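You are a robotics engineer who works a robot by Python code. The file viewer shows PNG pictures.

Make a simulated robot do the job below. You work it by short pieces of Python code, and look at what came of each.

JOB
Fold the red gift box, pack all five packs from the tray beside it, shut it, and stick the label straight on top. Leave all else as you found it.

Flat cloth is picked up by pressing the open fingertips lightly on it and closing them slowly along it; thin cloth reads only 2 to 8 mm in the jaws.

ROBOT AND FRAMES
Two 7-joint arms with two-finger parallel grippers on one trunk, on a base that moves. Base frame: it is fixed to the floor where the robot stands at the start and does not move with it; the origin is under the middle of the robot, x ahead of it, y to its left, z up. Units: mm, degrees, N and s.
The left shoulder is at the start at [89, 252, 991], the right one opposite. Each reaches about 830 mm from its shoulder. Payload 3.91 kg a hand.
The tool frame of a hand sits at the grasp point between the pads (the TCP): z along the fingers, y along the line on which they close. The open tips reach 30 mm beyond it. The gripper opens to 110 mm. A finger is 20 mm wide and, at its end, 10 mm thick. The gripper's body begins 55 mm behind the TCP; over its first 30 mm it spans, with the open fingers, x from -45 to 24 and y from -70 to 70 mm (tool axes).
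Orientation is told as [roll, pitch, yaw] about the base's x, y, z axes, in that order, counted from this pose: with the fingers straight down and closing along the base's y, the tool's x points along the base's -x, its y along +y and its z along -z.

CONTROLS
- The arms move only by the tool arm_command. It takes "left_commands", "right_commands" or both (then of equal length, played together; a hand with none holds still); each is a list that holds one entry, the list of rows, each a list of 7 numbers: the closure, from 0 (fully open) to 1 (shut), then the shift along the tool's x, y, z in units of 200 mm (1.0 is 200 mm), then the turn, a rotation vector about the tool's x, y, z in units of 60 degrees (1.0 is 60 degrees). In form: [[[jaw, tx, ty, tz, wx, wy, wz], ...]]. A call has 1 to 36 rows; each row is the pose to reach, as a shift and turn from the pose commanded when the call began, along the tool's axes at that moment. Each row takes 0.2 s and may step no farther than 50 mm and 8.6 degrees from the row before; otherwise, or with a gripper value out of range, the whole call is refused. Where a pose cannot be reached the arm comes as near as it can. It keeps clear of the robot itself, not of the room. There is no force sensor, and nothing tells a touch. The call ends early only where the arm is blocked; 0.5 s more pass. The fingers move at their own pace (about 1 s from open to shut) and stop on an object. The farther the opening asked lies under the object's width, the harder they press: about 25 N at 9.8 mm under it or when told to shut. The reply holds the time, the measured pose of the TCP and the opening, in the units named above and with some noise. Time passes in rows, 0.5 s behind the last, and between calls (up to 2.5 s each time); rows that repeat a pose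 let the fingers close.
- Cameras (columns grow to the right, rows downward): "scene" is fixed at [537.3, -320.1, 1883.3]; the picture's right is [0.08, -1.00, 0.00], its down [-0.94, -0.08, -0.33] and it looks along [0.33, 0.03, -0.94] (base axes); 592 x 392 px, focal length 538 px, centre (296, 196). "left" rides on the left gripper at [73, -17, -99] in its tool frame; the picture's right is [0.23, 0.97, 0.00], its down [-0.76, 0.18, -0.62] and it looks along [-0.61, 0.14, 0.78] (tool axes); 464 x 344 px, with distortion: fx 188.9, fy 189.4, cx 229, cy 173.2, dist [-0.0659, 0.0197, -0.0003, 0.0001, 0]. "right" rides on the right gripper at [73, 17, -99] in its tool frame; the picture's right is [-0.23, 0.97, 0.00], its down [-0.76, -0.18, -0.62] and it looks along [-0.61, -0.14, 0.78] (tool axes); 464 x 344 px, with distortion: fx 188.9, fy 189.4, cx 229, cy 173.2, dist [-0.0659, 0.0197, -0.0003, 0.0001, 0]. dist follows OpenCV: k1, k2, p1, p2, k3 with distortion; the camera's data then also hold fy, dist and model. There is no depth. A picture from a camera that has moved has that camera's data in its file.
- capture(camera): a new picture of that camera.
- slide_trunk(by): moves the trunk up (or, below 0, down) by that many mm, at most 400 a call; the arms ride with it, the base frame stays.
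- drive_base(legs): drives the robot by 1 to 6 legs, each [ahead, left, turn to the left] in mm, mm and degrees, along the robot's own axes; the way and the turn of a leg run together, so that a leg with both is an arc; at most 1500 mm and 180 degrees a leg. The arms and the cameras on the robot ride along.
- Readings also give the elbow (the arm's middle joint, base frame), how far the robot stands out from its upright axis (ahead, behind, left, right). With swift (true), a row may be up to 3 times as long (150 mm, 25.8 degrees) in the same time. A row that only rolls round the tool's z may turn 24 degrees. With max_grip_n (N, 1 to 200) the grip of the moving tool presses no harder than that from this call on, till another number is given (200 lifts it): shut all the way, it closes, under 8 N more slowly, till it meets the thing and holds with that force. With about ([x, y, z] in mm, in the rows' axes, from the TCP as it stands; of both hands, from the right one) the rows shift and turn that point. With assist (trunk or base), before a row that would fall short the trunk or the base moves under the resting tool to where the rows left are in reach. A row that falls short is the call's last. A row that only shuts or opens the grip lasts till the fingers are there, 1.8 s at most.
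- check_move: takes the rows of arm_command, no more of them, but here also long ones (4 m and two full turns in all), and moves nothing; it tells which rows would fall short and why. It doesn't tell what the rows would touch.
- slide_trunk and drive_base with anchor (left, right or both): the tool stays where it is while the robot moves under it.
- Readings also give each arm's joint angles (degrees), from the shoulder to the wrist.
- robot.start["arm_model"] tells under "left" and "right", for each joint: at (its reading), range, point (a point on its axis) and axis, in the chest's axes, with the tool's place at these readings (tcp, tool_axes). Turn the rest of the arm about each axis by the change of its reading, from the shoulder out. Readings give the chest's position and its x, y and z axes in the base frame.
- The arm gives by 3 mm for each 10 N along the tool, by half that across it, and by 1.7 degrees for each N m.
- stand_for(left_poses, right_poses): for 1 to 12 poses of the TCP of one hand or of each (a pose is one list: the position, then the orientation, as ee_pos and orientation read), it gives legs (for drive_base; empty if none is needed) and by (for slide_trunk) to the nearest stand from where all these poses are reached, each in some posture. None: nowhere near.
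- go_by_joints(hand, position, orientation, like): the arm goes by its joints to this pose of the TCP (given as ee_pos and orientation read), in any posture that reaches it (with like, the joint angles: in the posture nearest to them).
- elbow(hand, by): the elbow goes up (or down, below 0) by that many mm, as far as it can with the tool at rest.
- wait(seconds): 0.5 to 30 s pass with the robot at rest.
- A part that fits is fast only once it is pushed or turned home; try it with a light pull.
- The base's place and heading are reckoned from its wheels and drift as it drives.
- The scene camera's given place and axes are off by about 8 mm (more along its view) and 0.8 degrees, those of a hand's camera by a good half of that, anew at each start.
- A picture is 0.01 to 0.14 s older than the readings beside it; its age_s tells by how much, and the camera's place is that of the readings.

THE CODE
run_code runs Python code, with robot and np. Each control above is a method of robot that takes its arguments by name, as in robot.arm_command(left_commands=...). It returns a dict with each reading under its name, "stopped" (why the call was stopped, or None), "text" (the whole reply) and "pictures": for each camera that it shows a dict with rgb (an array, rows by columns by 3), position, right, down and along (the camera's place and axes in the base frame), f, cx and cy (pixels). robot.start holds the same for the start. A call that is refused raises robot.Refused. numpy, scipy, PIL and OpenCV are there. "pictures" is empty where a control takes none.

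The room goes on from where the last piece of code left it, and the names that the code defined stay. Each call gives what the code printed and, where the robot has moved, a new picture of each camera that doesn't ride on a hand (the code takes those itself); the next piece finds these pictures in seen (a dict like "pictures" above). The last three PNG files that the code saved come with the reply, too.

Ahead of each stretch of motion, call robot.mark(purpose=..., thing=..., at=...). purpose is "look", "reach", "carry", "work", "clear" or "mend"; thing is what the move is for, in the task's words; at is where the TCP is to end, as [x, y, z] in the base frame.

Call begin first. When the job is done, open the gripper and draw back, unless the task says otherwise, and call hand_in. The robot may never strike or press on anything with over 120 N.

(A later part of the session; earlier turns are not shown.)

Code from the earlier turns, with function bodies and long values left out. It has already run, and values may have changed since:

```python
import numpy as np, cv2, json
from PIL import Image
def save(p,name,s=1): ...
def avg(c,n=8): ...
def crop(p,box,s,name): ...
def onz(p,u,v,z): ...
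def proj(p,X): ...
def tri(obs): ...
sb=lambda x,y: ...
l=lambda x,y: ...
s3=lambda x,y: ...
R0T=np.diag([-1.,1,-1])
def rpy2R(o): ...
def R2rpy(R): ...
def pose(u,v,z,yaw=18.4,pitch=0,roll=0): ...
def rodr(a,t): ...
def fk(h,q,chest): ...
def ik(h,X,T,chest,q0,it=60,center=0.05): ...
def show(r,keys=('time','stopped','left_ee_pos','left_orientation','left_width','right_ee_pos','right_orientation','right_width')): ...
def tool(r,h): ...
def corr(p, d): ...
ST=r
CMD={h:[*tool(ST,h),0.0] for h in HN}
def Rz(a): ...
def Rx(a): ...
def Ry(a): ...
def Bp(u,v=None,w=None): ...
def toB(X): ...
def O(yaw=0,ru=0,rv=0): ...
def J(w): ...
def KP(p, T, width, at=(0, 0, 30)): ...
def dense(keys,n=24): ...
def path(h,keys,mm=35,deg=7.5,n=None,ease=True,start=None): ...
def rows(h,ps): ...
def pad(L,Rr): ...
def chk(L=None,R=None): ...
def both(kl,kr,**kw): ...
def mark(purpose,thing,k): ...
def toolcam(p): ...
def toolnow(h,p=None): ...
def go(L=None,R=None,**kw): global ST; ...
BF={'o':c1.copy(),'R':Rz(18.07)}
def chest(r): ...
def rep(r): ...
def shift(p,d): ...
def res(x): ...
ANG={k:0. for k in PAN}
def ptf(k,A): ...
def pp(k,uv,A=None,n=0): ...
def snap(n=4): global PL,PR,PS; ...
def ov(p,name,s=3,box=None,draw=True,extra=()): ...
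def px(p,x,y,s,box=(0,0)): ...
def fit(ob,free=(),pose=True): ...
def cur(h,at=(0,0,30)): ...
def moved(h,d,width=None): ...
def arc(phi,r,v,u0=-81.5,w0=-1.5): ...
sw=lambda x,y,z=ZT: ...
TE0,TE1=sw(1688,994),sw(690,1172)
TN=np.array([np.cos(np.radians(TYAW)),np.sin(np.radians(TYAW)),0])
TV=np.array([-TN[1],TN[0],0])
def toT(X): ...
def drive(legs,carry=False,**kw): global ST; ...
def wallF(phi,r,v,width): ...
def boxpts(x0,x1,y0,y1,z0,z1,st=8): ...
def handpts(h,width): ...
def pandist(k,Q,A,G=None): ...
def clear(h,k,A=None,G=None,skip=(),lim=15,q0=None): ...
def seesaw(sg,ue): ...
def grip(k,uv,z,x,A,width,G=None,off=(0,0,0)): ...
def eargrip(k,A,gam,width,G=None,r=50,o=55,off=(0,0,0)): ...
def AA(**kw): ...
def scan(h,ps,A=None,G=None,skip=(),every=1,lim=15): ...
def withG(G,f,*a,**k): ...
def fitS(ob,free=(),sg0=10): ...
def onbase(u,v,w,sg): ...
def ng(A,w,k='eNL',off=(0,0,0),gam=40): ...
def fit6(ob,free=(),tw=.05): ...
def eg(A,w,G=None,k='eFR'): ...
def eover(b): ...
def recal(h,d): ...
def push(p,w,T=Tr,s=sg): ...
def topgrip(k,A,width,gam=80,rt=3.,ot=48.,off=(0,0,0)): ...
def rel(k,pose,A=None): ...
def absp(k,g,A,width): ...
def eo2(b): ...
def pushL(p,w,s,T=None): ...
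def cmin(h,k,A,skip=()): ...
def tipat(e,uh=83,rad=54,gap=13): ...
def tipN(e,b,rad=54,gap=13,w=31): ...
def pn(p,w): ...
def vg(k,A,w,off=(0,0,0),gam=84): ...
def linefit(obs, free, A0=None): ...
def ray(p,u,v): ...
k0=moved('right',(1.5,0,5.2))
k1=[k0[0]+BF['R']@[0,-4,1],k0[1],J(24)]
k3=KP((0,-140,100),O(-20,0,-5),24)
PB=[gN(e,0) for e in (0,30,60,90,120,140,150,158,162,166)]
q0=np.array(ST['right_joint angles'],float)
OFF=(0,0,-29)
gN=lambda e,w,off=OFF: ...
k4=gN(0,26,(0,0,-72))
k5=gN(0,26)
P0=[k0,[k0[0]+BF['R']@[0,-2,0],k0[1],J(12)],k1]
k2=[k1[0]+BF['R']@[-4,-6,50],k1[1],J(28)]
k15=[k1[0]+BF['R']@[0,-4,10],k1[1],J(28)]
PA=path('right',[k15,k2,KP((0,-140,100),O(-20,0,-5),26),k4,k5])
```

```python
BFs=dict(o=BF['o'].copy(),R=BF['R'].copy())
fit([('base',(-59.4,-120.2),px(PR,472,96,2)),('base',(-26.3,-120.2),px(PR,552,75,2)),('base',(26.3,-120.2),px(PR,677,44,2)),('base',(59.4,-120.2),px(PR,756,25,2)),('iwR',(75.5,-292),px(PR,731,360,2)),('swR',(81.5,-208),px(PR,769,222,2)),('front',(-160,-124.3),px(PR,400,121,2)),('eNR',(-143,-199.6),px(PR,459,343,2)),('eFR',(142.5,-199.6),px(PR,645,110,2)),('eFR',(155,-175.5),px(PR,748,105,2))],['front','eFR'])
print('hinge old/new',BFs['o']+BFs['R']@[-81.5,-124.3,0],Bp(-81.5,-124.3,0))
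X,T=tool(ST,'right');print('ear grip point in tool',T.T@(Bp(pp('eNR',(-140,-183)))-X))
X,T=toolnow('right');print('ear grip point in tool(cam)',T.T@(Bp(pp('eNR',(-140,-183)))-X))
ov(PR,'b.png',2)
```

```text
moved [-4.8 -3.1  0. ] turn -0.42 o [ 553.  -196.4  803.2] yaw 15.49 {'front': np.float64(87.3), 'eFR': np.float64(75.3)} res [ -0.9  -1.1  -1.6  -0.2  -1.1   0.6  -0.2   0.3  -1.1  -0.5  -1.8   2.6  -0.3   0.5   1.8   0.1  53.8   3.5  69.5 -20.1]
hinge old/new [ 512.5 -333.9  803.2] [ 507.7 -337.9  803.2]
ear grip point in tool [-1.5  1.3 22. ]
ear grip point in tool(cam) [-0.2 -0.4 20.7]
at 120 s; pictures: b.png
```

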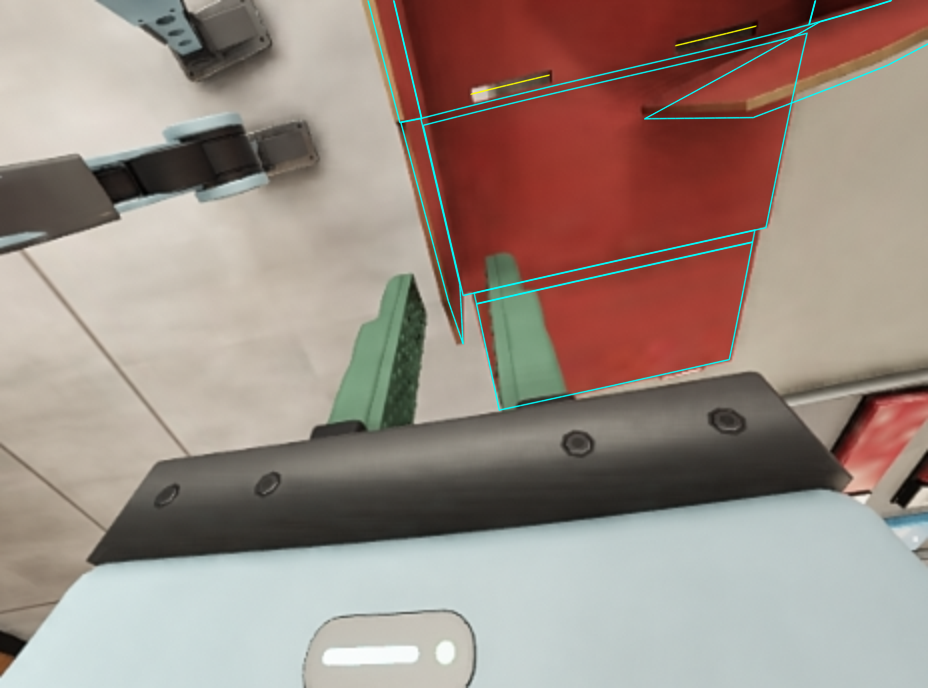

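```python
ANG.update(front=86.5,eFR=79)
recal('right',(-1.5,-.8,-.7))
g=rel('eNR',CMD['right']);print(g[0])
g=(np.array([g[0][0],g[0][1],-.3]),g[1])
fe=lambda e,w: absp('eNR',g,AA(eNR=e),w)
es=[0,0,0,3]+list(np.arange(9,160,7.8))+[162,163]+[158,151,143,135,127,119,111,103,96,92]
PB=[fe(0,10)]+[fe(e,0) for e in es[1:]]
print(len(PB))
for e in (150,158,163):
    k=fe(e,3);print(e,clear('right',k,AA(eNR=e),skip=('eNR',),lim=10))
chk(R=PB)
```

```text
[-161.3 -184.6    0.3]
36
150 {'fin-front': 8}
158 {'fin-front': 1}
163 {'fin-front': 0}
CHECK every row is in reach
at 120 s; pictures: scene
```

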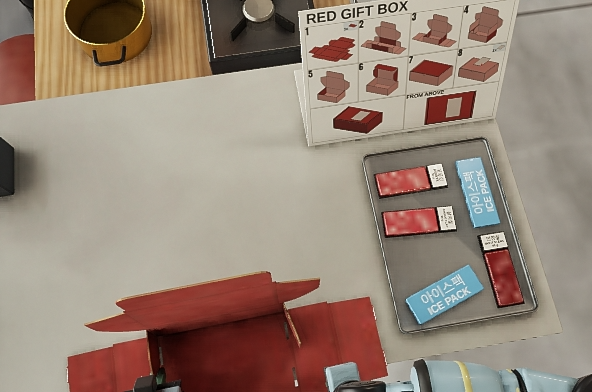

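```python
g=(g[0]+[-3,0,0],g[1])
es=[0,0,0,3]+list(np.arange(9,160,7.8))+[161.5,162.5]+[158,151,143,135,127,119,111,103,96,92]
PB=[fe(0,10)]+[fe(e,0) for e in es[1:]]
mark('work','near right ear of the box',PB[-1])
go(R=PB)
ANG['eNR']=92
snap();ov(PS,'c.png',3,(50,250,420,392));ov(PR,'b.png',2);ov(PL,'a.png',2)
```

```text
t 127.9 rows 36
left tip [ 15.5 127.2  13.9] dev [ 0.5 -0.4  2.1] cam [ 0.5 -2.   1.2] fk [ 1.2 -1.1  3.9] ang [-0.   0.3 -0.6] w 2.6 q [ 97  33 -88 124  40 -90  86]
right tip [ -27.4 -121.5   58.6] dev [0.3 0.3 2.3] cam [-0.7  0.   0.7] fk [0.6 0.5 2.6] ang [-0.3 -0.  -0.6] w 2.5 q [ 125   40 -104  119  -88   78 -101]
at 128 s; pictures: scene, c.png, b.png, a.png
```

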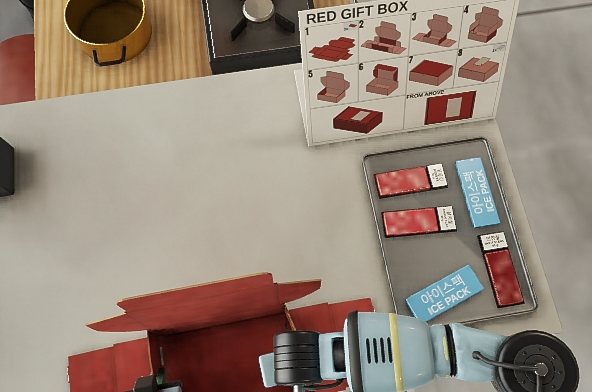

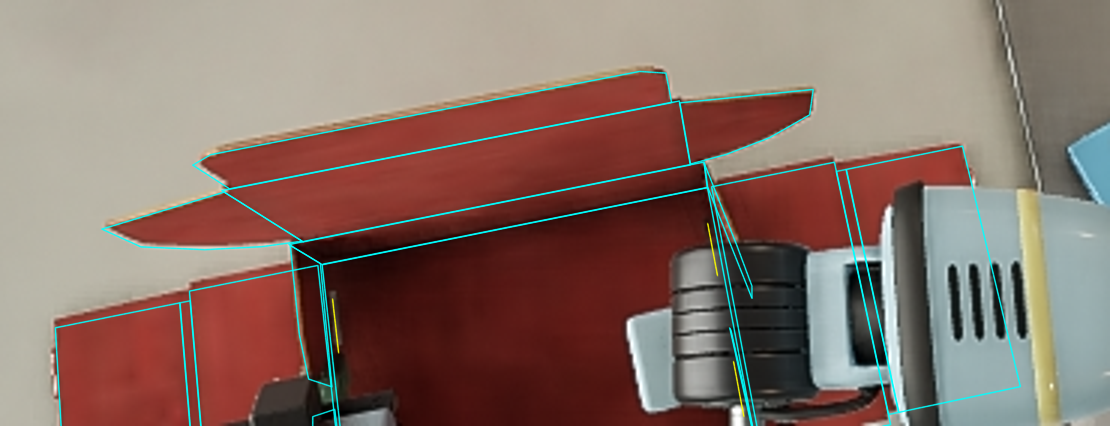

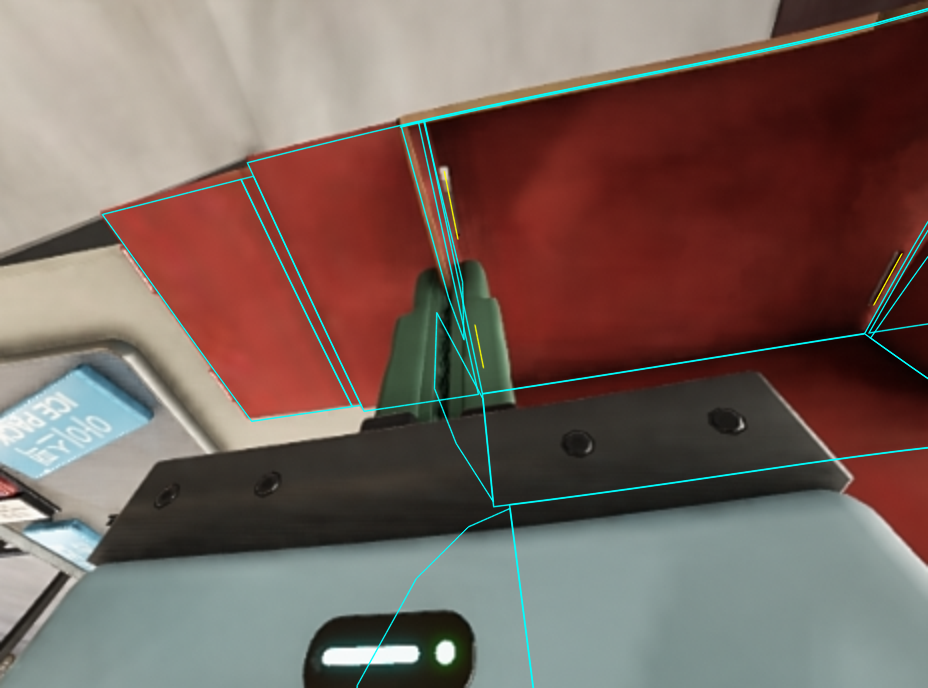

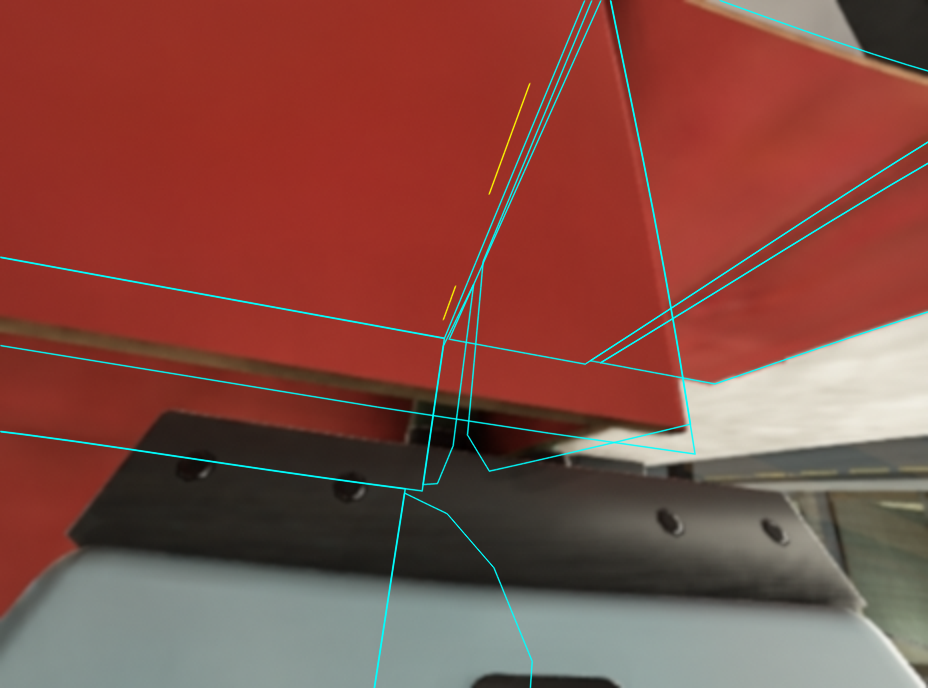

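```python
def SW(side,c,s,w,ru,W,u=0,az=0):
    sg=-1 if side=='R' else 1
    T=BF['R']@Rz(az*sg)@Rx(-ru*sg)@R0T
    at={'I':(0,-sg*W/2,30),'U':(0,-sg*(W/2+10),30),'O':(0,sg*W/2,30)}[c]
    return KP((u,sg*s,w),T,W,at)
def swinfo(side,k):
    sg=-1 if side=='R' else 1;W=110*(1-k[2])
    return {c:np.round(toB(k[0]+k[1]@np.array(a))*[1,sg,1]).astype(int).tolist() for c,a in {'U':(0,-sg*(W/2+10),30),'I':(0,-sg*W/2,30),'O':(0,sg*W/2,30)}.items()}
print('edge',[round(-toT(Bp(0,v,0))[0],1) for v in (-292,0,292)], 'tray corner',toB(TE1+46*TN-331*TV))
ANG['eNR']=80
kS=SW('R','U',281,-17,50,30,-65,25)
print(swinfo('R',kS))
c0=CMD['right']
r1=[moved('right',(0,-4,0),12),moved('right',(0,-9,1),22),moved('right',(0,-12,10),30)]
r2=[r1[-1][0]+BF['R']@[-3,-8,22],r1[-1][1],J(30)]
kS0=[kS[0]-34*kS[1][:,2]+BF['R']@[0,-6,0],kS[1],kS[2]]
PC=r1+path('right',[r2,SW('R','U',225,70,28,30,-55,14),kS0,kS],start=r1[-1])
scan('right',PC,lim=12)
chk(R=PC)
```

```text
edge [np.float64(-46.7), np.float64(-38.5), np.float64(-30.4)] tray corner [  -1.7 -328.7   -3. ]
{'U': [-65, 281, -17], 'I': [-68, 287, -25], 'O': [-76, 304, -48]}
r 0 {'fin-eNR': 0} q[ 122   42 -101  119  -89   80 -102] err0 mg25
r 1 {'fin-eNR': 2} q[ 121   43  -99  119  -90   81 -103] err0 mg25
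r 2 {'fin-eNR': 9} q[ 121   43  -98  120  -89   82 -103] err0 mg24
r 3 {'fin-eNR': 10} q[ 123   45  -97  121  -87   84 -104] err0 mg23
r 4 {'fin-eNR': 9} q[ 121   52  -95  125  -88   81 -104] err0 mg19
r 5 {} q[ 116   61  -92  129  -89   76 -106] err0 mg15
r 6 {} q[ 111   70  -89  131  -90   70 -109] err0 mg13
r 7 {} q[ 106   79  -87  132  -88   63 -115] err0 mg12
r 8 {} q[ 100   87  -86  132  -85   53 -122] err0 mg12
r 9 {} q[  94   92  -88  130  -80   42 -133] err0 mg14
r 10 {} q[ 101   96 -102  127  -69   34 -148] err0 mg17
r 11 {} q[ 132  102 -136  122  -59   34 -164] err0 mg8
r 12 {'fin-iwR': 3} q[ 133   98 -142  120  -52   28 -171] err0 mg1
r 13 {'fin-table': 9, 'fin-iwR': 1} q[ 128   94 -141  120  -49   22 -172] err1 mg0
CHECK every row is in reach
at 128 s; pictures: scene
```

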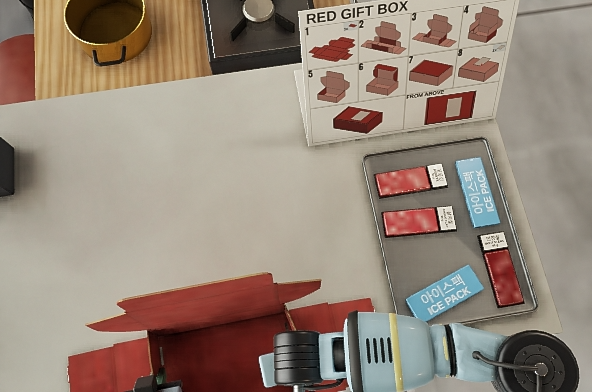

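```python
rad=np.radians
def side_sweep(side,u0=-65,az0=20,uc=0):
    ks=[];As=[];S=side
    def A_(t,b): return AA(**{'sw'+S:t,'st'+S:min(b,90) if b<=90 else b/2,'iw'+S:0 if b<=90 else b/2})
    a=np.array([-np.sin(rad(50)),-np.cos(rad(50))]);Hh=np.array([127,-1.5])
    for t in (2,5,10,16,23,30,38,46,54,62,70,78,84,88):
        e=np.array([np.cos(rad(t)),np.sin(rad(t))]);n=np.array([e[1],-e[0]])
        U=Hh+168*e+1.5*n+19*a if t<=40 else Hh+149*e+1.5*n
        f=lambda x0,x1:np.clip((t-x0)/(x1-x0),0,1)
        ks.append(SW(S,'U',U[0],U[1],50,30+33*f(38,84),u0+(uc-u0)*f(18,72),az0*(1-f(10,60))));As.append(A_(t,0))
    k3=[];A3=[]
    for ab in (94,100,108,116,124,131):
        e=np.array([np.cos(rad(ab)),np.sin(rad(ab))]);U=np.array([127,79.5])+68*e+1.5*np.array([e[1],-e[0]])
        k3.append(SW(S,'U',U[0],U[1],50,63,uc));A3.append(A_(90,ab-90))
    k4=[];A4=[]
    for wo,ru,W in ((70,47,63),(66,41,63),(65,34,63),(65,27,62),(65,20,61),(65,13,60),(64,6,59),(60,1,58),(52,0,54),(43,0,46),(36,0,37),(31,0,27),(28,0,18)):
        k=SW(S,'O',128.8,wo,ru,W,uc);I=np.array(swinfo(S,k)['I'][1:]);d=I-[127,79.5];ab=np.degrees(np.arctan2(d[1],d[0]))%360+2
        k4.append(k);A4.append(A_(90,ab-90))
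    return ks,As,k3,A3,k4,A4
for az in (12,20):
    kS=SW('R','U',281,-17,50,30,-65,az);kS0=[kS[0]-34*kS[1][:,2]+BF['R']@[0,-6,0],kS[1],kS[2]]
    PC=r1+path('right',[r2,SW('R','U',225,70,28,30,-55,az*.55),kS0,kS],start=r1[-1])
    S2,A2,S3,A3,S4,A4=side_sweep('R',az0=az)
    print('az',az);scan('right',PC[-4:] if 0 else PC+S2+S3+S4,A=[ANG]*len(PC)+A2+A3+A4,skip=('iwR','swR','stR','eNR'),every=3,lim=12)
```

```text
az 12
r 0 {} q[ 122   42 -101  119  -89   80 -102] err0 mg25
r 3 {} q[ 123   45  -97  121  -87   84 -104] err0 mg23
r 6 {} q[ 109   74  -88  130  -86   67 -120] err0 mg14
r 9 {} q[ 124   92 -121  121  -62   45 -160] err0 mg12
r 10 {'body-table': 3} q[ 143   96 -144  115  -54   45 -172] err2 mg0
r 11 {'fin-table': 11, 'body-table': -22} q[ 140   93 -145  116  -52   38 -172] err7 mg0
r 12 {'fin-table': 9, 'body-table': -32} q[  12   39   18  112  -90   86 -161] err0 mg11
r 13 {'fin-table': 9, 'body-table': -24} q[  12   39   19  113  -90   87 -160] err0 mg12
r 14 {'fin-table': 9, 'body-table': -16} q[  12   39   20  114  -89   88 -158] err0 mg14
r 15 {'body-table': -1} q[  13   39   21  116  -89   89 -156] err0 mg16
r 18 {} q[  22   45   16  118  -83   91 -149] err0 mg23
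r 21 {} q[  39   52    1  116  -78   88 -144] err0 mg27
r 24 {} q[  53   52  -15  115  -78   83 -138] err0 mg29
r 27 {} q[  59   52  -24  117  -80   78 -134] err0 mg27
r 30 {} q[  62   52  -30  117  -82   74 -131] err0 mg27
r 31 {'fin-eFR': 8} q[  63   51  -32  117  -82   73 -131] err0 mg27
r 32 {'fin-eFR': 3} q[  64   51  -34  117  -83   72 -131] err0 mg27
r 33 {'fin-eFR': 2} q[  67   51  -38  118  -85   72 -128] err0 mg26
r 34 {'fin-eFR': 2} q[  72   51  -44  118  -89   74 -124] err0 mg26
r 35 {'fin-eFR': 2} q[  80   50  -51  119  -92   77 -119] err0 mg25
r 36 {'fin-eFR': 2} q[  88   48  -59  118  -94   80 -114] err0 mg26
r 37 {'fin-eFR': 2} q[  96   46  -69  118  -95   82 -109] err0 mg26
r 38 {'fin-eFR': 2} q[ 104   44  -78  117  -95   84 -105] err0 mg27
r 39 {'fin-eFR': 2} q[ 112   40  -87  115  -94   85 -102] err0 mg29
r 40 {'fin-eFR': 2} q[ 117   37  -94  113  -93   85 -100] err0 mg30
r 41 {'fin-eFR': 1} q[118  36 -97 113 -93  83 -99] err0 mg31
r 42 {'fin-eFR': 1} q[ 118   36  -99  113  -94   82 -100] err0 mg31
r 43 {'fin-eFR': 0} q[ 117   37  -99  113  -95   81 -100] err0 mg31
r 44 {'fin-eFR': 0} q[ 117   38  -99  113  -95   81 -101] err0 mg31
r 45 {'fin-eFR': 0} q[ 116   39  -99  114  -96   81 -101] err0 mg30
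az 20
r 0 {} q[ 122   42 -101  119  -89   80 -102] err0 mg25
r 3 {} q[ 123   45  -97  121  -87   84 -104] err0 mg23
r 6 {} q[ 111   71  -89  130  -89   70 -112] err0 mg14
r 9 {} q[  94   92  -87  128  -75   44 -140] err0 mg16
r 12 {} q[ 137   96 -145  118  -51   32 -172] err3 mg0
r 13 {'fin-table': 9, 'body-table': 7} q[ 130   92 -141  119  -50   27 -172] err3 mg0
r 14 {'fin-table': 9, 'body-table': 9} q[ 132   93 -142  119  -50   28 -172] err2 mg0
r 15 {'fin-table': 9, 'body-table': 11} q[ 133   94 -141  119  -50   30 -172] err1 mg0
r 18 {} q[ 136   95 -134  121  -53   41 -165] err0 mg7
r 21 {} q[  29   61    2  118  -74   77 -146] err0 mg26
r 24 {} q[  50   52  -11  114  -77   85 -141] err0 mg30
r 27 {} q[  57   52  -21  116  -79   79 -135] err0 mg28
r 30 {} q[  61   52  -28  117  -81   75 -132] err0 mg27
r 32 {'fin-eFR': 8} q[  63   51  -32  117  -82   73 -131] err0 mg27
r 33 {'fin-eFR': 3} q[  64   51  -34  117  -83   72 -131] err0 mg27
r 34 {'fin-eFR': 2} q[  67   51  -38  118  -85   72 -128] err0 mg26
r 35 {'fin-eFR': 2} q[  72   51  -44  118  -89   74 -124] err0 mg26
r 36 {'fin-eFR': 2} q[  80   50  -51  119  -92   77 -119] err0 mg25
r 37 {'fin-eFR': 2} q[  88   48  -59  118  -94   80 -114] err0 mg26
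r 38 {'fin-eFR': 2} q[  96   46  -69  118  -95   82 -109] err0 mg26
r 39 {'fin-eFR': 2} q[ 104   44  -78  117  -95   84 -105] err0 mg27
r 40 {'fin-eFR': 2} q[ 112   40  -87  115  -94   85 -102] err0 mg29
r 41 {'fin-eFR': 2} q[ 117   37  -94  113  -93   85 -100] err0 mg30
r 42 {'fin-eFR': 1} q[118  36 -97 113 -93  83 -99] err0 mg31
r 43 {'fin-eFR': 1} q[ 118   36  -99  113  -94   82 -100] err0 mg31
r 44 {'fin-eFR': 0} q[ 117   37  -99  113  -95   81 -100] err0 mg31
r 45 {'fin-eFR': 0} q[ 117   38  -99  113  -95   81 -101] err0 mg31
r 46 {'fin-eFR': 0} q[ 116   39  -99  114  -96   81 -101] err0 mg30
at 128 s; pictures: none, as the robot has not moved
```

```python
az=27
kS=SW('R','U',281,-17,50,30,-65,az);kS0=[kS[0]-30*kS[1][:,2]+BF['R']@[0,-5,0],kS[1],kS[2]]
PC=r1+path('right',[r2,SW('R','U',225,72,28,30,-60,17),kS0],start=r1[-1])
S2,A2,S3,A3,S4,A4=side_sweep('R',az0=az)
for k in PC[-4:]+[kS]: print(clear('right',k,lim=20))
chk(R=PC+[kS]+S2+S3[::2]+S4[::4])
```

```text
{}
{'fin-iwR': 10}
{'fin-iwR': 9}
{'fin-iwR': 13}
{'fin-table': 10, 'fin-iwR': 2, 'body-table': 20}
CHECK every row is in reach
at 128 s; pictures: scene
```

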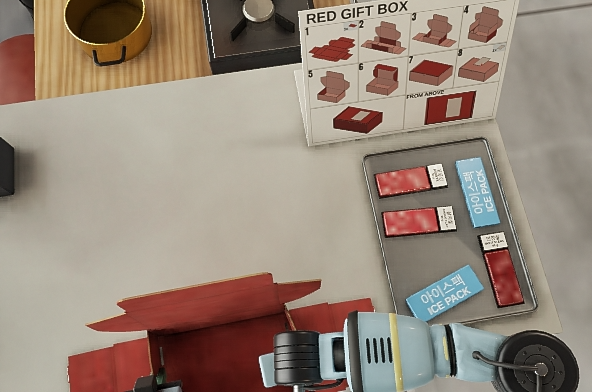

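```python
mark('reach','right side wall of the box',kS0)
go(R=PC)
snap();ov(PS,'c.png',3,(50,250,420,392));ov(PR,'b.png',2)
```

```text
t 131.1 rows 13
left tip [ 15.5 127.5  13.9] dev [ 0.5 -0.2  2.1] cam [ 0.5 -1.7  1.2] fk [ 0.9 -1.2  2.8] ang [-0.   0.3 -0.6] w 2.6 q [ 98  33 -88 124  40 -90  86]
right tip [ -82.7 -320.   -15.2] dev [-0.1  1.   1.8] cam [1.  1.2 0.6] fk [0.1 0.6 1.4] ang [-0.2  0.  -0.4] w 30.5 q [ 112  100 -120  122  -48   27 -172]
at 131 s; pictures: scene, c.png, b.png
```

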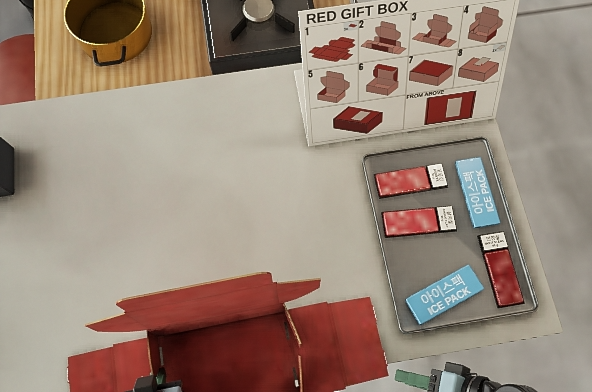

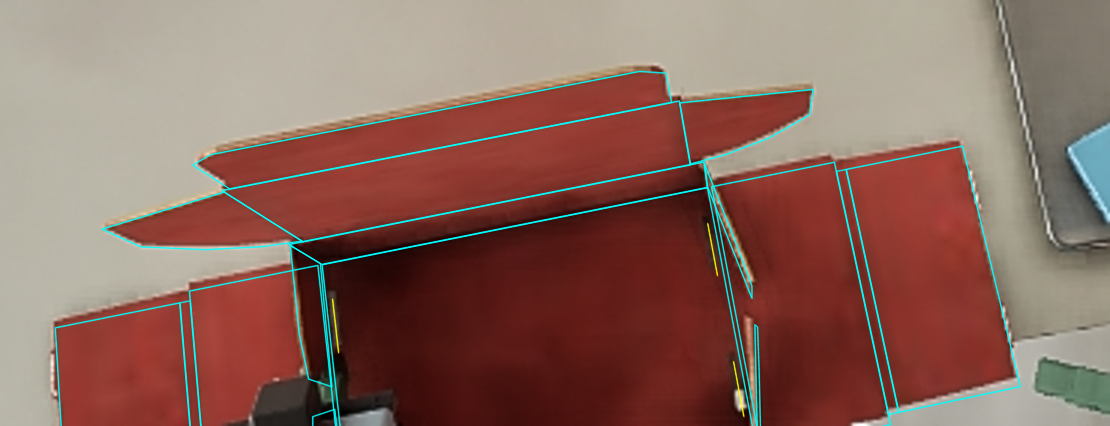

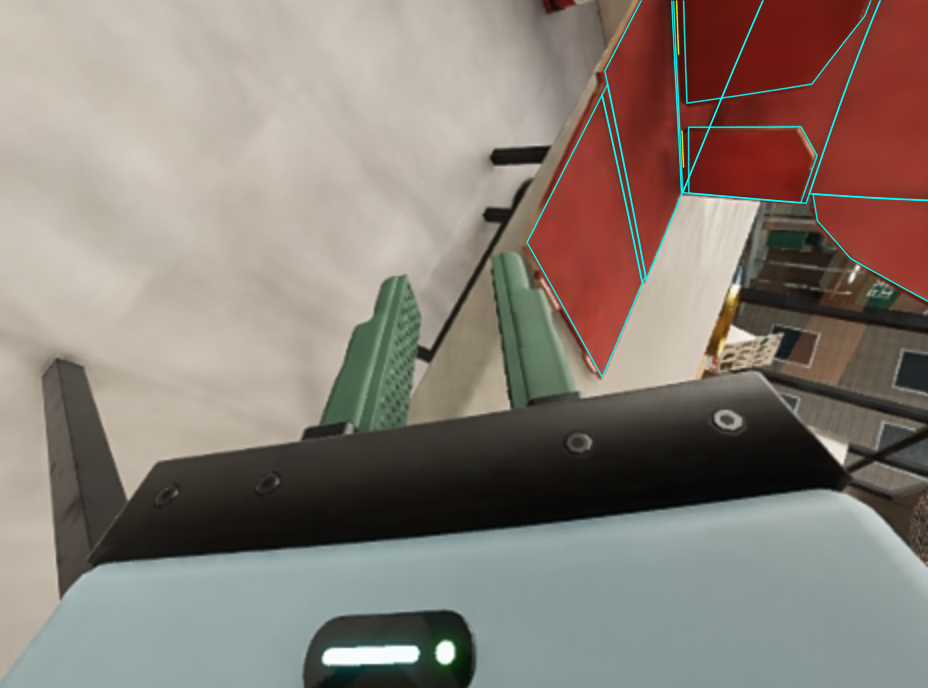

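```python
ANG.update(eNR=82,eFR=80)
recal('right',(.4,1,1.2))
PD=path('right',[kS],mm=16,ease=False)+S2[:5]
mark('work','right side wall of the box',S2[4])
go(R=PD)
ANG['swR']=23
snap();ov(PS,'c.png',3,(50,250,420,392));ov(PR,'b.png',2)
```

```text
t 133.7 rows 8
left tip [ 15.8 127.8  14. ] dev [0.8 0.1 2.1] cam [-1.   0.1  1.3] fk [ 1.4 -1.1  3.2] ang [-0.2  0.2 -0.3] w 2.6 q [ 98  33 -87 124  40 -90  86]
right tip [ -65.8 -280.8   32.6] dev [-1.4  2.   1.3] cam [-0.7  1.5 -0. ] fk [-1.1  1.4  1.1] ang [-0.2  0.1 -0.2] w 30.5 q [ 112   97 -110  126  -55   34 -160]
at 134 s; pictures: scene, c.png, b.png
```

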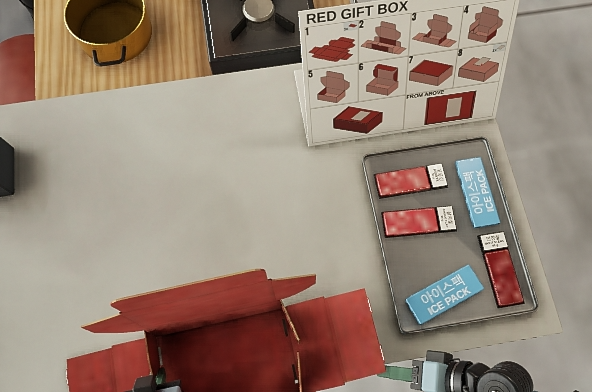

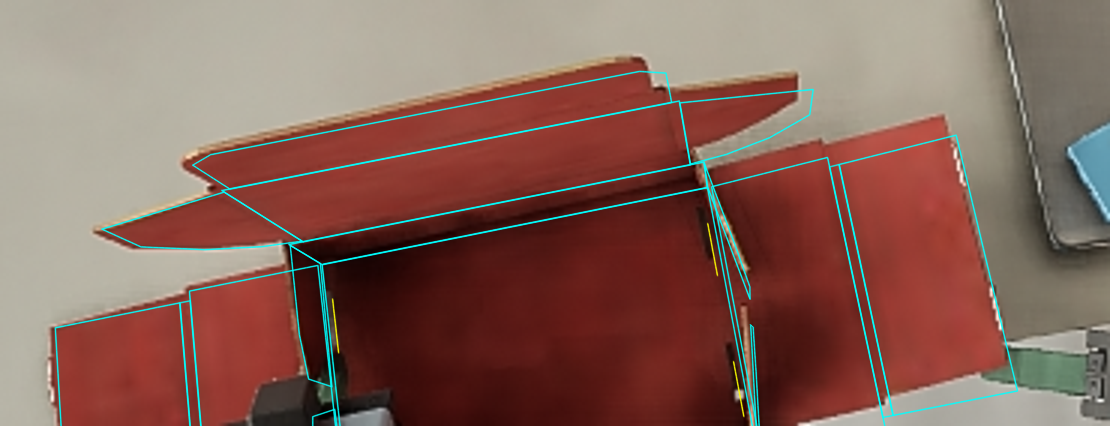

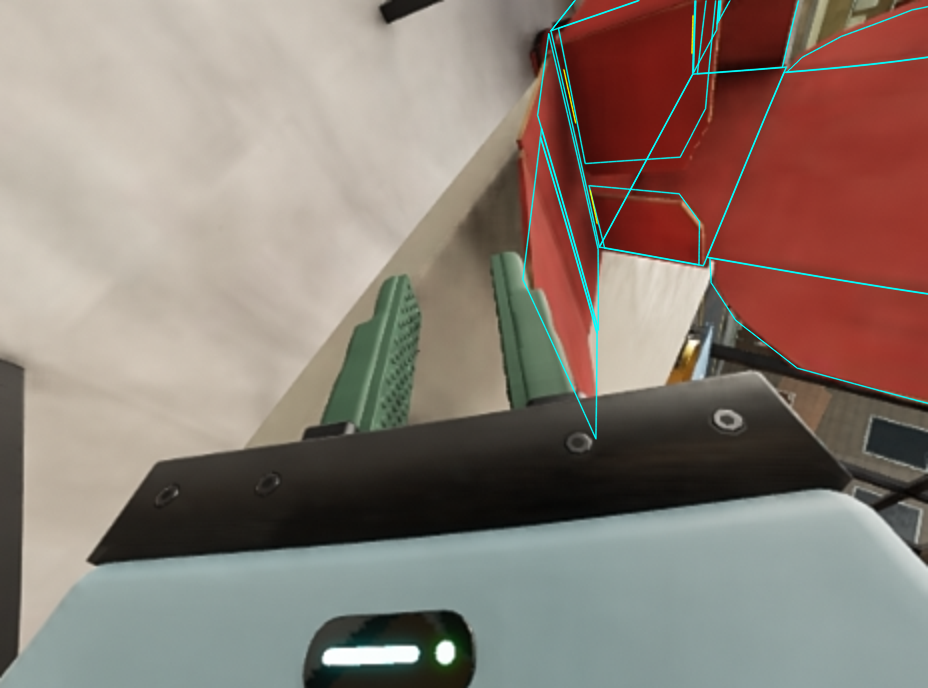

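```python
q=dict(PR);q['rgb']=np.clip((PR['rgb']/255.)**.7*255,0,255).astype(np.uint8)
ov(q,'b.png',4.5,(220,0,400,220),draw=False);ov(PS,'c.png',5,(250,260,420,392),draw=False);ov(PL,'a.png',2)
```

```text
at 134 s; pictures: b.png, c.png, a.png
```

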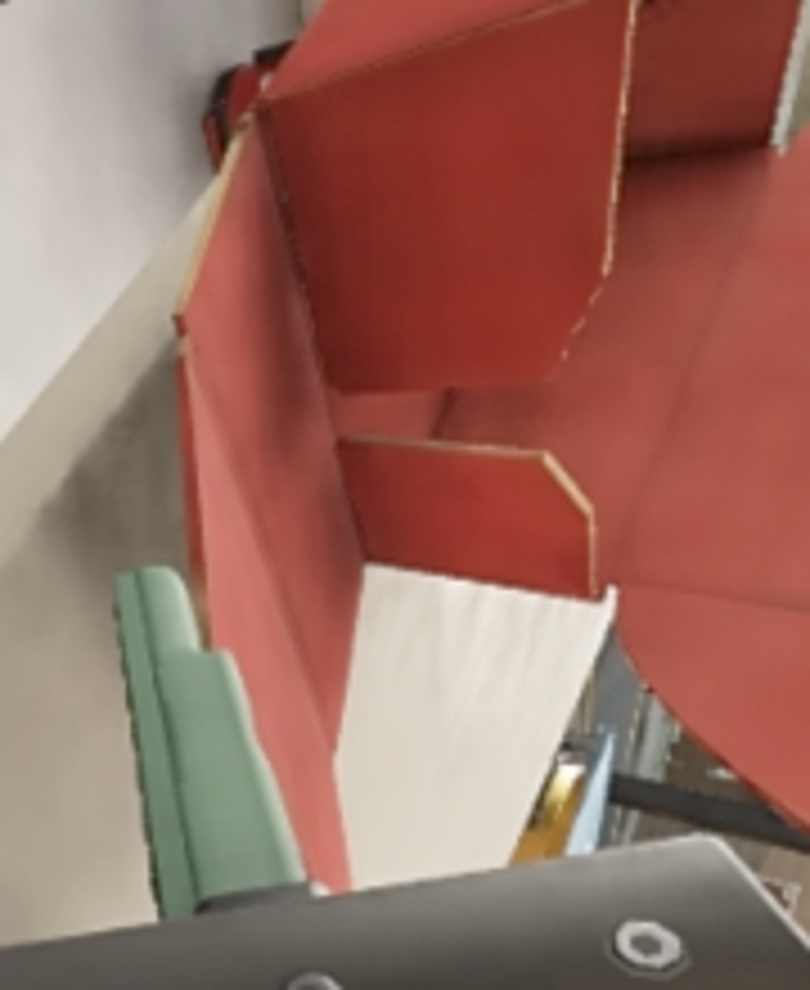

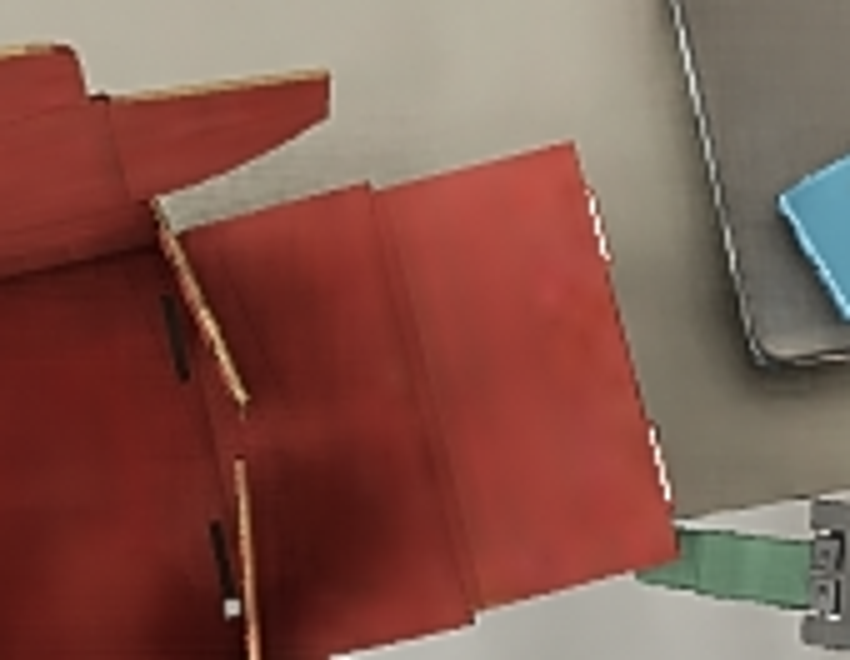

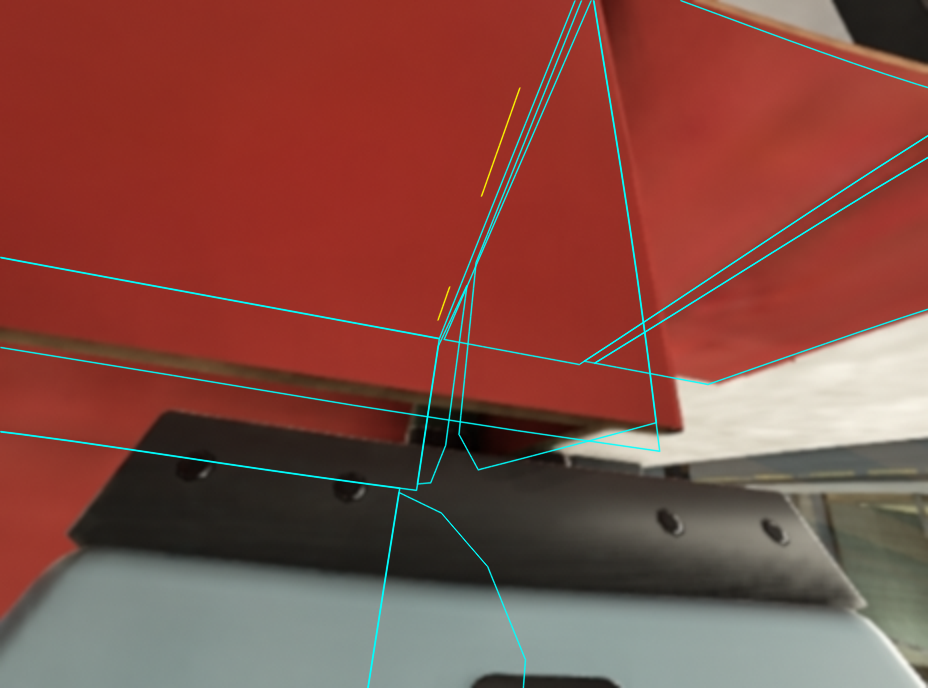

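```python
b=(220,0);bs=(250,260);b2=(50,250)
obs=[('swR',(-81.5,-208),px(PR,182,322,4.5,b)),('swR',(81.5,-208),px(PR,334,760,4.5,b)),('swR',(81.5,-127),px(PR,364,562,4.5,b)),('swR',(-81.5,-127),px(PR,255,110,4.5,b)),
('eFR',(142.5,-199.6),px(PR,546,455,4.5,b)),('eFR',(86,-199.6),px(PR,340,440,4.5,b)),('eNR',(-86,-199.6),px(PR,335,392,4.5,b)),('eNR',(-143,-199.6),px(PR,553,375,4.5,b)),('back',(161,-124.3),px(PR,612,600,4.5,b)),
('iwR',(75.5,-292),px(PS,574,142,5,bs)),('iwR',(-75.5,-292),px(PS,679,560,5,bs)),('swR',(81.5,-208),px(PS,368,182,5,bs)),('swR',(-81.5,-208),px(PS,474,623,5,bs)),('base',(59.4,-120.2),px(PS,166,298,5,bs)),('base',(26.3,-120.2),px(PS,183,378,5,bs)),('base',(-26.3,-120.2),px(PS,215,522,5,bs)),('base',(-59.4,-120.2),px(PS,234,612,5,bs)),
('wR',(288,-186.7),px(PS,329,74,5,bs)),('wL',(288,186.7),px(PS,95,231,3,b2)),('iwL',(75.5,292),px(PS,50,326,3,b2)),('swL',(81.5,208),px(PS,186,287,3,b2))]
fit(obs,['swR','stR','eFR','eNR','back','front'])
ov(PR,'b.png',2);ov(PS,'c.png',3,(50,250,420,392))
print(swinfo('R',CMD['right']))
```

```text
moved [7.1 2.2 0. ] turn 1.25 o [ 559.3 -192.3  803.2] yaw 16.73 {'swR': np.float64(15.4), 'stR': np.float64(13.7), 'eFR': np.float64(80.1), 'eNR': np.float64(81.3), 'back': np.float64(86.5), 'front': np.float64(84.5)} res [ 0.4  1.2 -0.3 -2.  -0.3  1.8 -0.   1.8 -2.1  0.1  0.1 -0.6  1.4  0.  -0.5  0.3 -4.   1.1 -0.4  0.1  0.5  0.5  0.2  0.7 -0.2  0.8 -0.2 -0.  -0.   1.3 -0.5
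  0.7 -0.5  1.   1.3  0.1 -0.7 -0.5 -0.5  0.5 -1.2  0.3]
{'U': [-72, 268, 51], 'I': [-74, 274, 43], 'O': [-81, 292, 20]}
at 134 s; pictures: b.png, c.png
```

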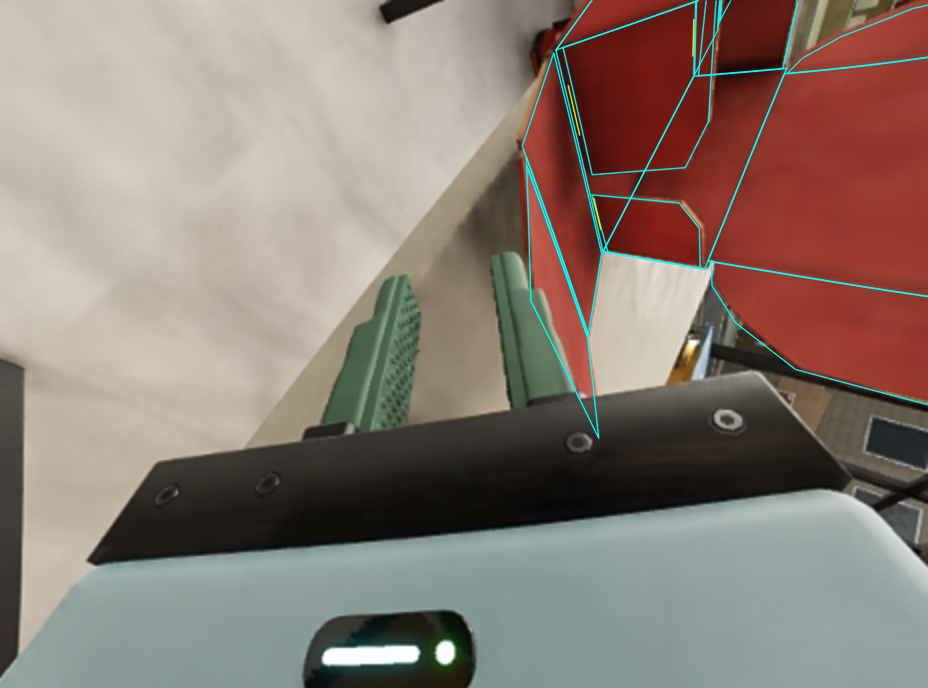

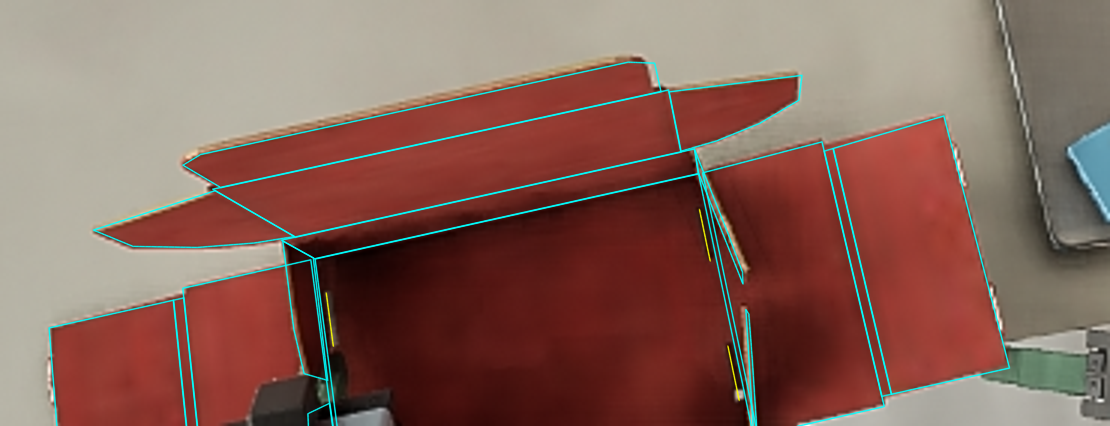

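```python
from scipy.optimize import minimize
def flap(x):
    a=np.radians(np.cumsum(x));P=[np.array([127,-1.5])]
    for L,t in zip((81,6.5,79),a): P.append(P[-1]+L*np.array([np.cos(t),np.sin(t)]))
    return np.array(P)
def hand2d(side,k):
    sg=-1 if side=='R' else 1;W=110*(1-k[2])/2;out=[]
    for y0,y1,z0,z1 in ((W,W+10,5,30),(W,W+16,-55,5),(-W-10,-W,5,30),(-W-16,-W,-55,5),(-65,65,-85,-55)):
        out.append(np.array([(toB(k[0]+k[1]@np.array([0,y,z]))*[1,sg,1])[1:] for y,z in ((y0,z0),(y1,z0),(y1,z1),(y0,z1))]))
    return out
def sdbox(Q,B):
    c=B.mean(0);e1=B[1]-B[0];e2=B[3]-B[0];h=np.array([np.linalg.norm(e1),np.linalg.norm(e2)])/2
    q=np.abs(np.c_[(Q-c)@e1/2/h[0],(Q-c)@e2/2/h[1]])-h
    return np.linalg.norm(np.maximum(q,0),axis=1)+np.minimum(q.max(1),0)
def sim2d(side,ks,x0,kk=(1,.93,.93),name='a.png',sub=8):
    x=np.array(x0,float);log=[];D=dense(ks,sub);im=np.full((700,1000,3),255,np.uint8)
    tr=lambda P:np.round(np.c_[(P[:,0]-20)*3.2,660-P[:,1]*3.2]).astype(np.int32)
    for i,k in enumerate(D):
        Hs=hand2d(side,k)
        def E_(x):
            P=flap(x);Q=np.concatenate([np.linspace(P[j],P[j+1],n) for j,n in enumerate((82,7,80))])
            e=.5*np.sum(np.array(kk)*np.radians(x)**2)
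            for B in Hs: e+=2*np.minimum(sdbox(Q,B).min()-1.5,0)**2
            e+=2*np.minimum(sdbox(Q[60:],np.array([[122.8,10],[123,10],[123,75.5],[122.8,75.5]])).min()-1.5,0)**2
            return e+.5*max(x[0]-92,0)**2
        x=minimize(E_,x,method='SLSQP',bounds=[(a-6,a+6) for a in x],options=dict(maxiter=60,eps=1e-3,ftol=1e-8)).x
        if i%sub==0:
            P=flap(x);Q=np.concatenate([np.linspace(P[j],P[j+1],n) for j,n in enumerate((82,7,80))])
            ct=[(n,int(np.argmin(sdbox(Q,B)))) for n,B in zip(('Itip','Ibase','Otip','Obase','palm'),Hs) if sdbox(Q,B).min()<1.8]
            print(i//sub,x.round(),'abs',x.sum().round(),ct)
            col=tuple(int(c) for c in cv2.applyColorMap(np.uint8([[255*i//len(D)]]),cv2.COLORMAP_JET)[0,0])
            cv2.polylines(im,[tr(P)],False,col,2,cv2.LINE_AA)
            for B in (Hs[0],Hs[2]): cv2.polylines(im,[tr(B)],True,col,1,cv2.LINE_AA)
    Image.fromarray(im).save(name)
def over(side,uc):
    return [SW(side,'O',128.8,wo,ru,W,uc) for wo,ru,W in ((66,45,50),(65,38,54),(65,31,56),(65,24,57),(65,17,57),(64,10,57),(62,3,56),(54,0,53),(45,0,46),(37,0,37),(31,0,27),(28,0,18))]
uc=-46
lift=[SW('R','U',s,w,50,W,u,az) for s,w,W,u,az in ((252,66,30,-68,16),(232,80,30,-63,11),(210,90,30,-58,6),(188,97,31,-53,2),(165,103,34,-49,0),(143,107,38,uc,0),(122,110,42,uc,0),(106,110,45,uc,0))]
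sim2d('R',[CMD['right']]+lift+over('R',uc),(15.4,7,7))
```

```text
0 [9. 1. 1.] abs 11.0 []
1 [-0. -0. -0.] abs -0.0 []
2 [-0. -0. -0.] abs -0.0 []
3 [-0. -0. -0.] abs -0.0 []
4 [-0. -0. -0.] abs -0.0 []
5 [-0. -0. -0.] abs -0.0 []
6 [-0. -0. -0.] abs -0.0 []
7 [-0. -0. -0.] abs -0.0 []
8 [-0. -0. -0.] abs -0.0 []
9 [-0. -0. -0.] abs -0.0 []
10 [-0. -0. -0.] abs -0.0 []
11 [-0. -0. -0.] abs -0.0 []
12 [-0. -0. -0.] abs -0.0 []
13 [-0. -0. -0.] abs -0.0 []
14 [-0. -0. -0.] abs -0.0 []
15 [-0. -0. -0.] abs -0.0 []
16 [-0. -0. -0.] abs -0.0 []
17 [-0. -0. -0.] abs -0.0 []
18 [-0. -0. -0.] abs -0.0 []
19 [-0. -0. -0.] abs -0.0 []
20 [-0. -0. -0.] abs -0.0 []
at 134 s; pictures: a.png
```

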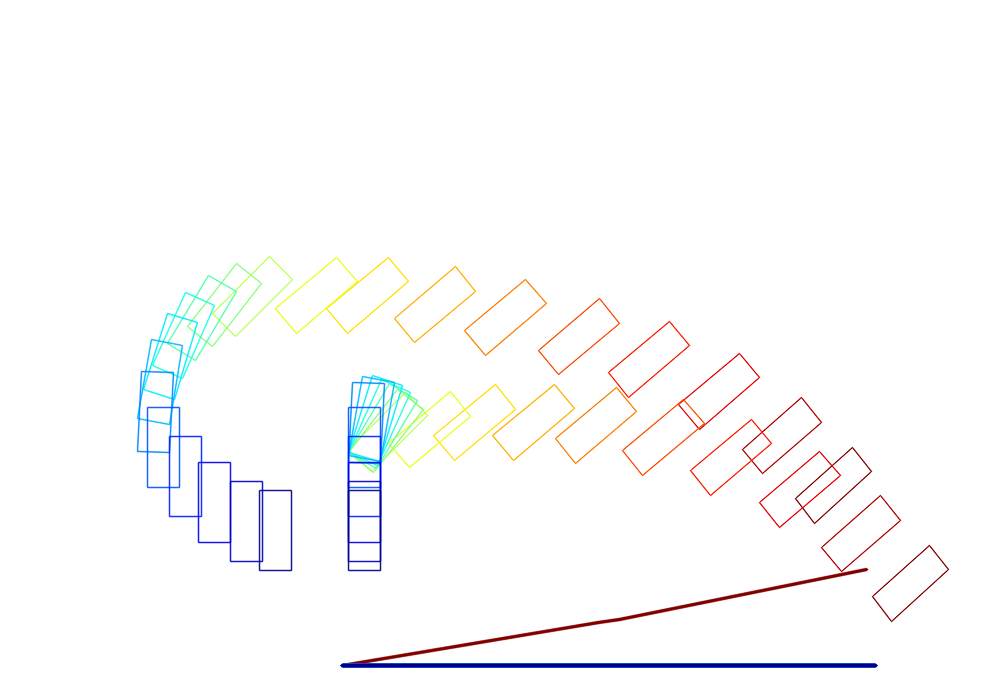

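```python
def sim2d(side,ks,x0,kk=(1,.93,.93),name='a.png',sub=40,rest=(0,0,0)):
    x=np.array(x0,float);D=dense(ks,sub);im=np.full((700,1000,3),255,np.uint8)
    tr=lambda P:np.round(np.c_[(P[:,0]-20)*3.2,660-P[:,1]*3.2]).astype(np.int32)
    EAR=np.array([[122.8,10],[123,10],[123,75.5],[122.8,75.5]])
    def pts(x):
        P=flap(x);return P,np.concatenate([np.linspace(P[j],P[j+1],n) for j,n in enumerate((163,14,159))])
    for i,k in enumerate(D):
        Hs=hand2d(side,k)
        def con(x):
            P,Q=pts(x);return np.array([sdbox(Q,B).min()-1.5 for B in Hs]+[sdbox(Q[170:],EAR).min()-1.5,92-x[0]])
        for it in range(3):
            c=con(x);Jc=np.array([(con(x+d)-con(x-d))/.1 for d in np.eye(3)*.05]).T
            f=lambda d:.5*np.sum(np.array(kk)*(x+d-rest)**2)*1e-3+5*np.sum(np.minimum(c+Jc@d,0)**2)
            gr=lambda d:np.array(kk)*(x+d-rest)*1e-3+10*np.minimum(c+Jc@d,0)@Jc
            x=x+minimize(f,np.zeros(3),jac=gr,method='L-BFGS-B',bounds=[(-.35,.35)]*3).x
        if i%sub==0:
            P,Q=pts(x)
            ct=[(n,int(np.argmin(sdbox(Q,B))/2)) for n,B in zip(('Itip','Ibase','Otip','Obase','palm'),Hs) if sdbox(Q,B).min()<1.9]
            print(i//sub,x.round(),'abs',x.sum().round(),ct,'tip',P[-1].round())
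            col=tuple(int(c) for c in cv2.applyColorMap(np.uint8([[255*i//len(D)]]),cv2.COLORMAP_JET)[0,0])
            cv2.polylines(im,[tr(P)],False,col,2,cv2.LINE_AA)
            for B in (Hs[0],Hs[2]): cv2.polylines(im,[tr(B)],True,col,1,cv2.LINE_AA)
    Image.fromarray(im).save(name)
sim2d('R',[CMD['right']]+lift+over('R',uc),(16.5,7.5,7.5))
```

```text
0 [15.  7.  7.] abs 30.0 [('Itip', 167)] tip [279.  62.]
1 [21. 10.  9.] abs 41.0 [('Itip', 144), ('Ibase', 167)] tip [268.  82.]
2 [29. 14. 12.] abs 55.0 [('Itip', 136), ('Ibase', 162)] tip [248. 106.]
3 [38. 17. 15.] abs 70.0 [('Itip', 128)] tip [222. 128.]
4 [48. 20. 17.] abs 85.0 [('Itip', 121)] tip [191. 144.]
5 [59. 23. 19.] abs 102.0 [('Itip', 117)] tip [153. 152.]
6 [63. 33. 29.] abs 126.0 [('Itip', 124)] tip [116. 142.]
7 [69. 39. 33.] abs 141.0 [('Itip', 121), ('Otip', 77)] tip [ 92. 130.]
8 [80. 37. 32.] abs 148.0 [('Itip', 120), ('Otip', 71)] tip [ 72. 126.]
9 [90. 35. 30.] abs 154.0 [('Itip', 123), ('Otip', 67)] tip [ 53. 120.]
10 [90. 38. 34.] abs 162.0 [('Itip', 128), ('Otip', 66)] tip [ 48. 109.]
11 [90. 42. 37.] abs 169.0 [('Itip', 132), ('Otip', 66)] tip [45. 99.]
12 [90. 45. 42.] abs 177.0 [('Itip', 134), ('Otip', 66)] tip [44. 89.]
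13 [90. 49. 45.] abs 184.0 [('Itip', 136), ('Otip', 66)] tip [44. 78.]
14 [90. 54. 49.] abs 193.0 [('Itip', 139), ('Otip', 65)] tip [45. 66.]
15 [90. 58. 54.] abs 202.0 [('Itip', 140), ('Otip', 63)] tip [49. 54.]
16 [90. 64. 60.] abs 213.0 [('Itip', 142), ('Otip', 80), ('Obase', 81)] tip [56. 39.]
17 [90. 69. 67.] abs 225.0 [('Itip', 142), ('Otip', 71), ('Obase', 81)] tip [66. 26.]
18 [90. 76. 72.] abs 238.0 [('Itip', 141), ('Otip', 63), ('Obase', 81)] tip [79. 14.]
19 [90. 82. 79.] abs 251.0 [('Itip', 141), ('Otip', 57), ('Obase', 81)] tip [95.  6.]
20 [90. 87. 84.] abs 261.0 [('Itip', 141), ('Otip', 54), ('Obase', 81)] tip [108.   2.]
at 134 s; pictures: a.png
```

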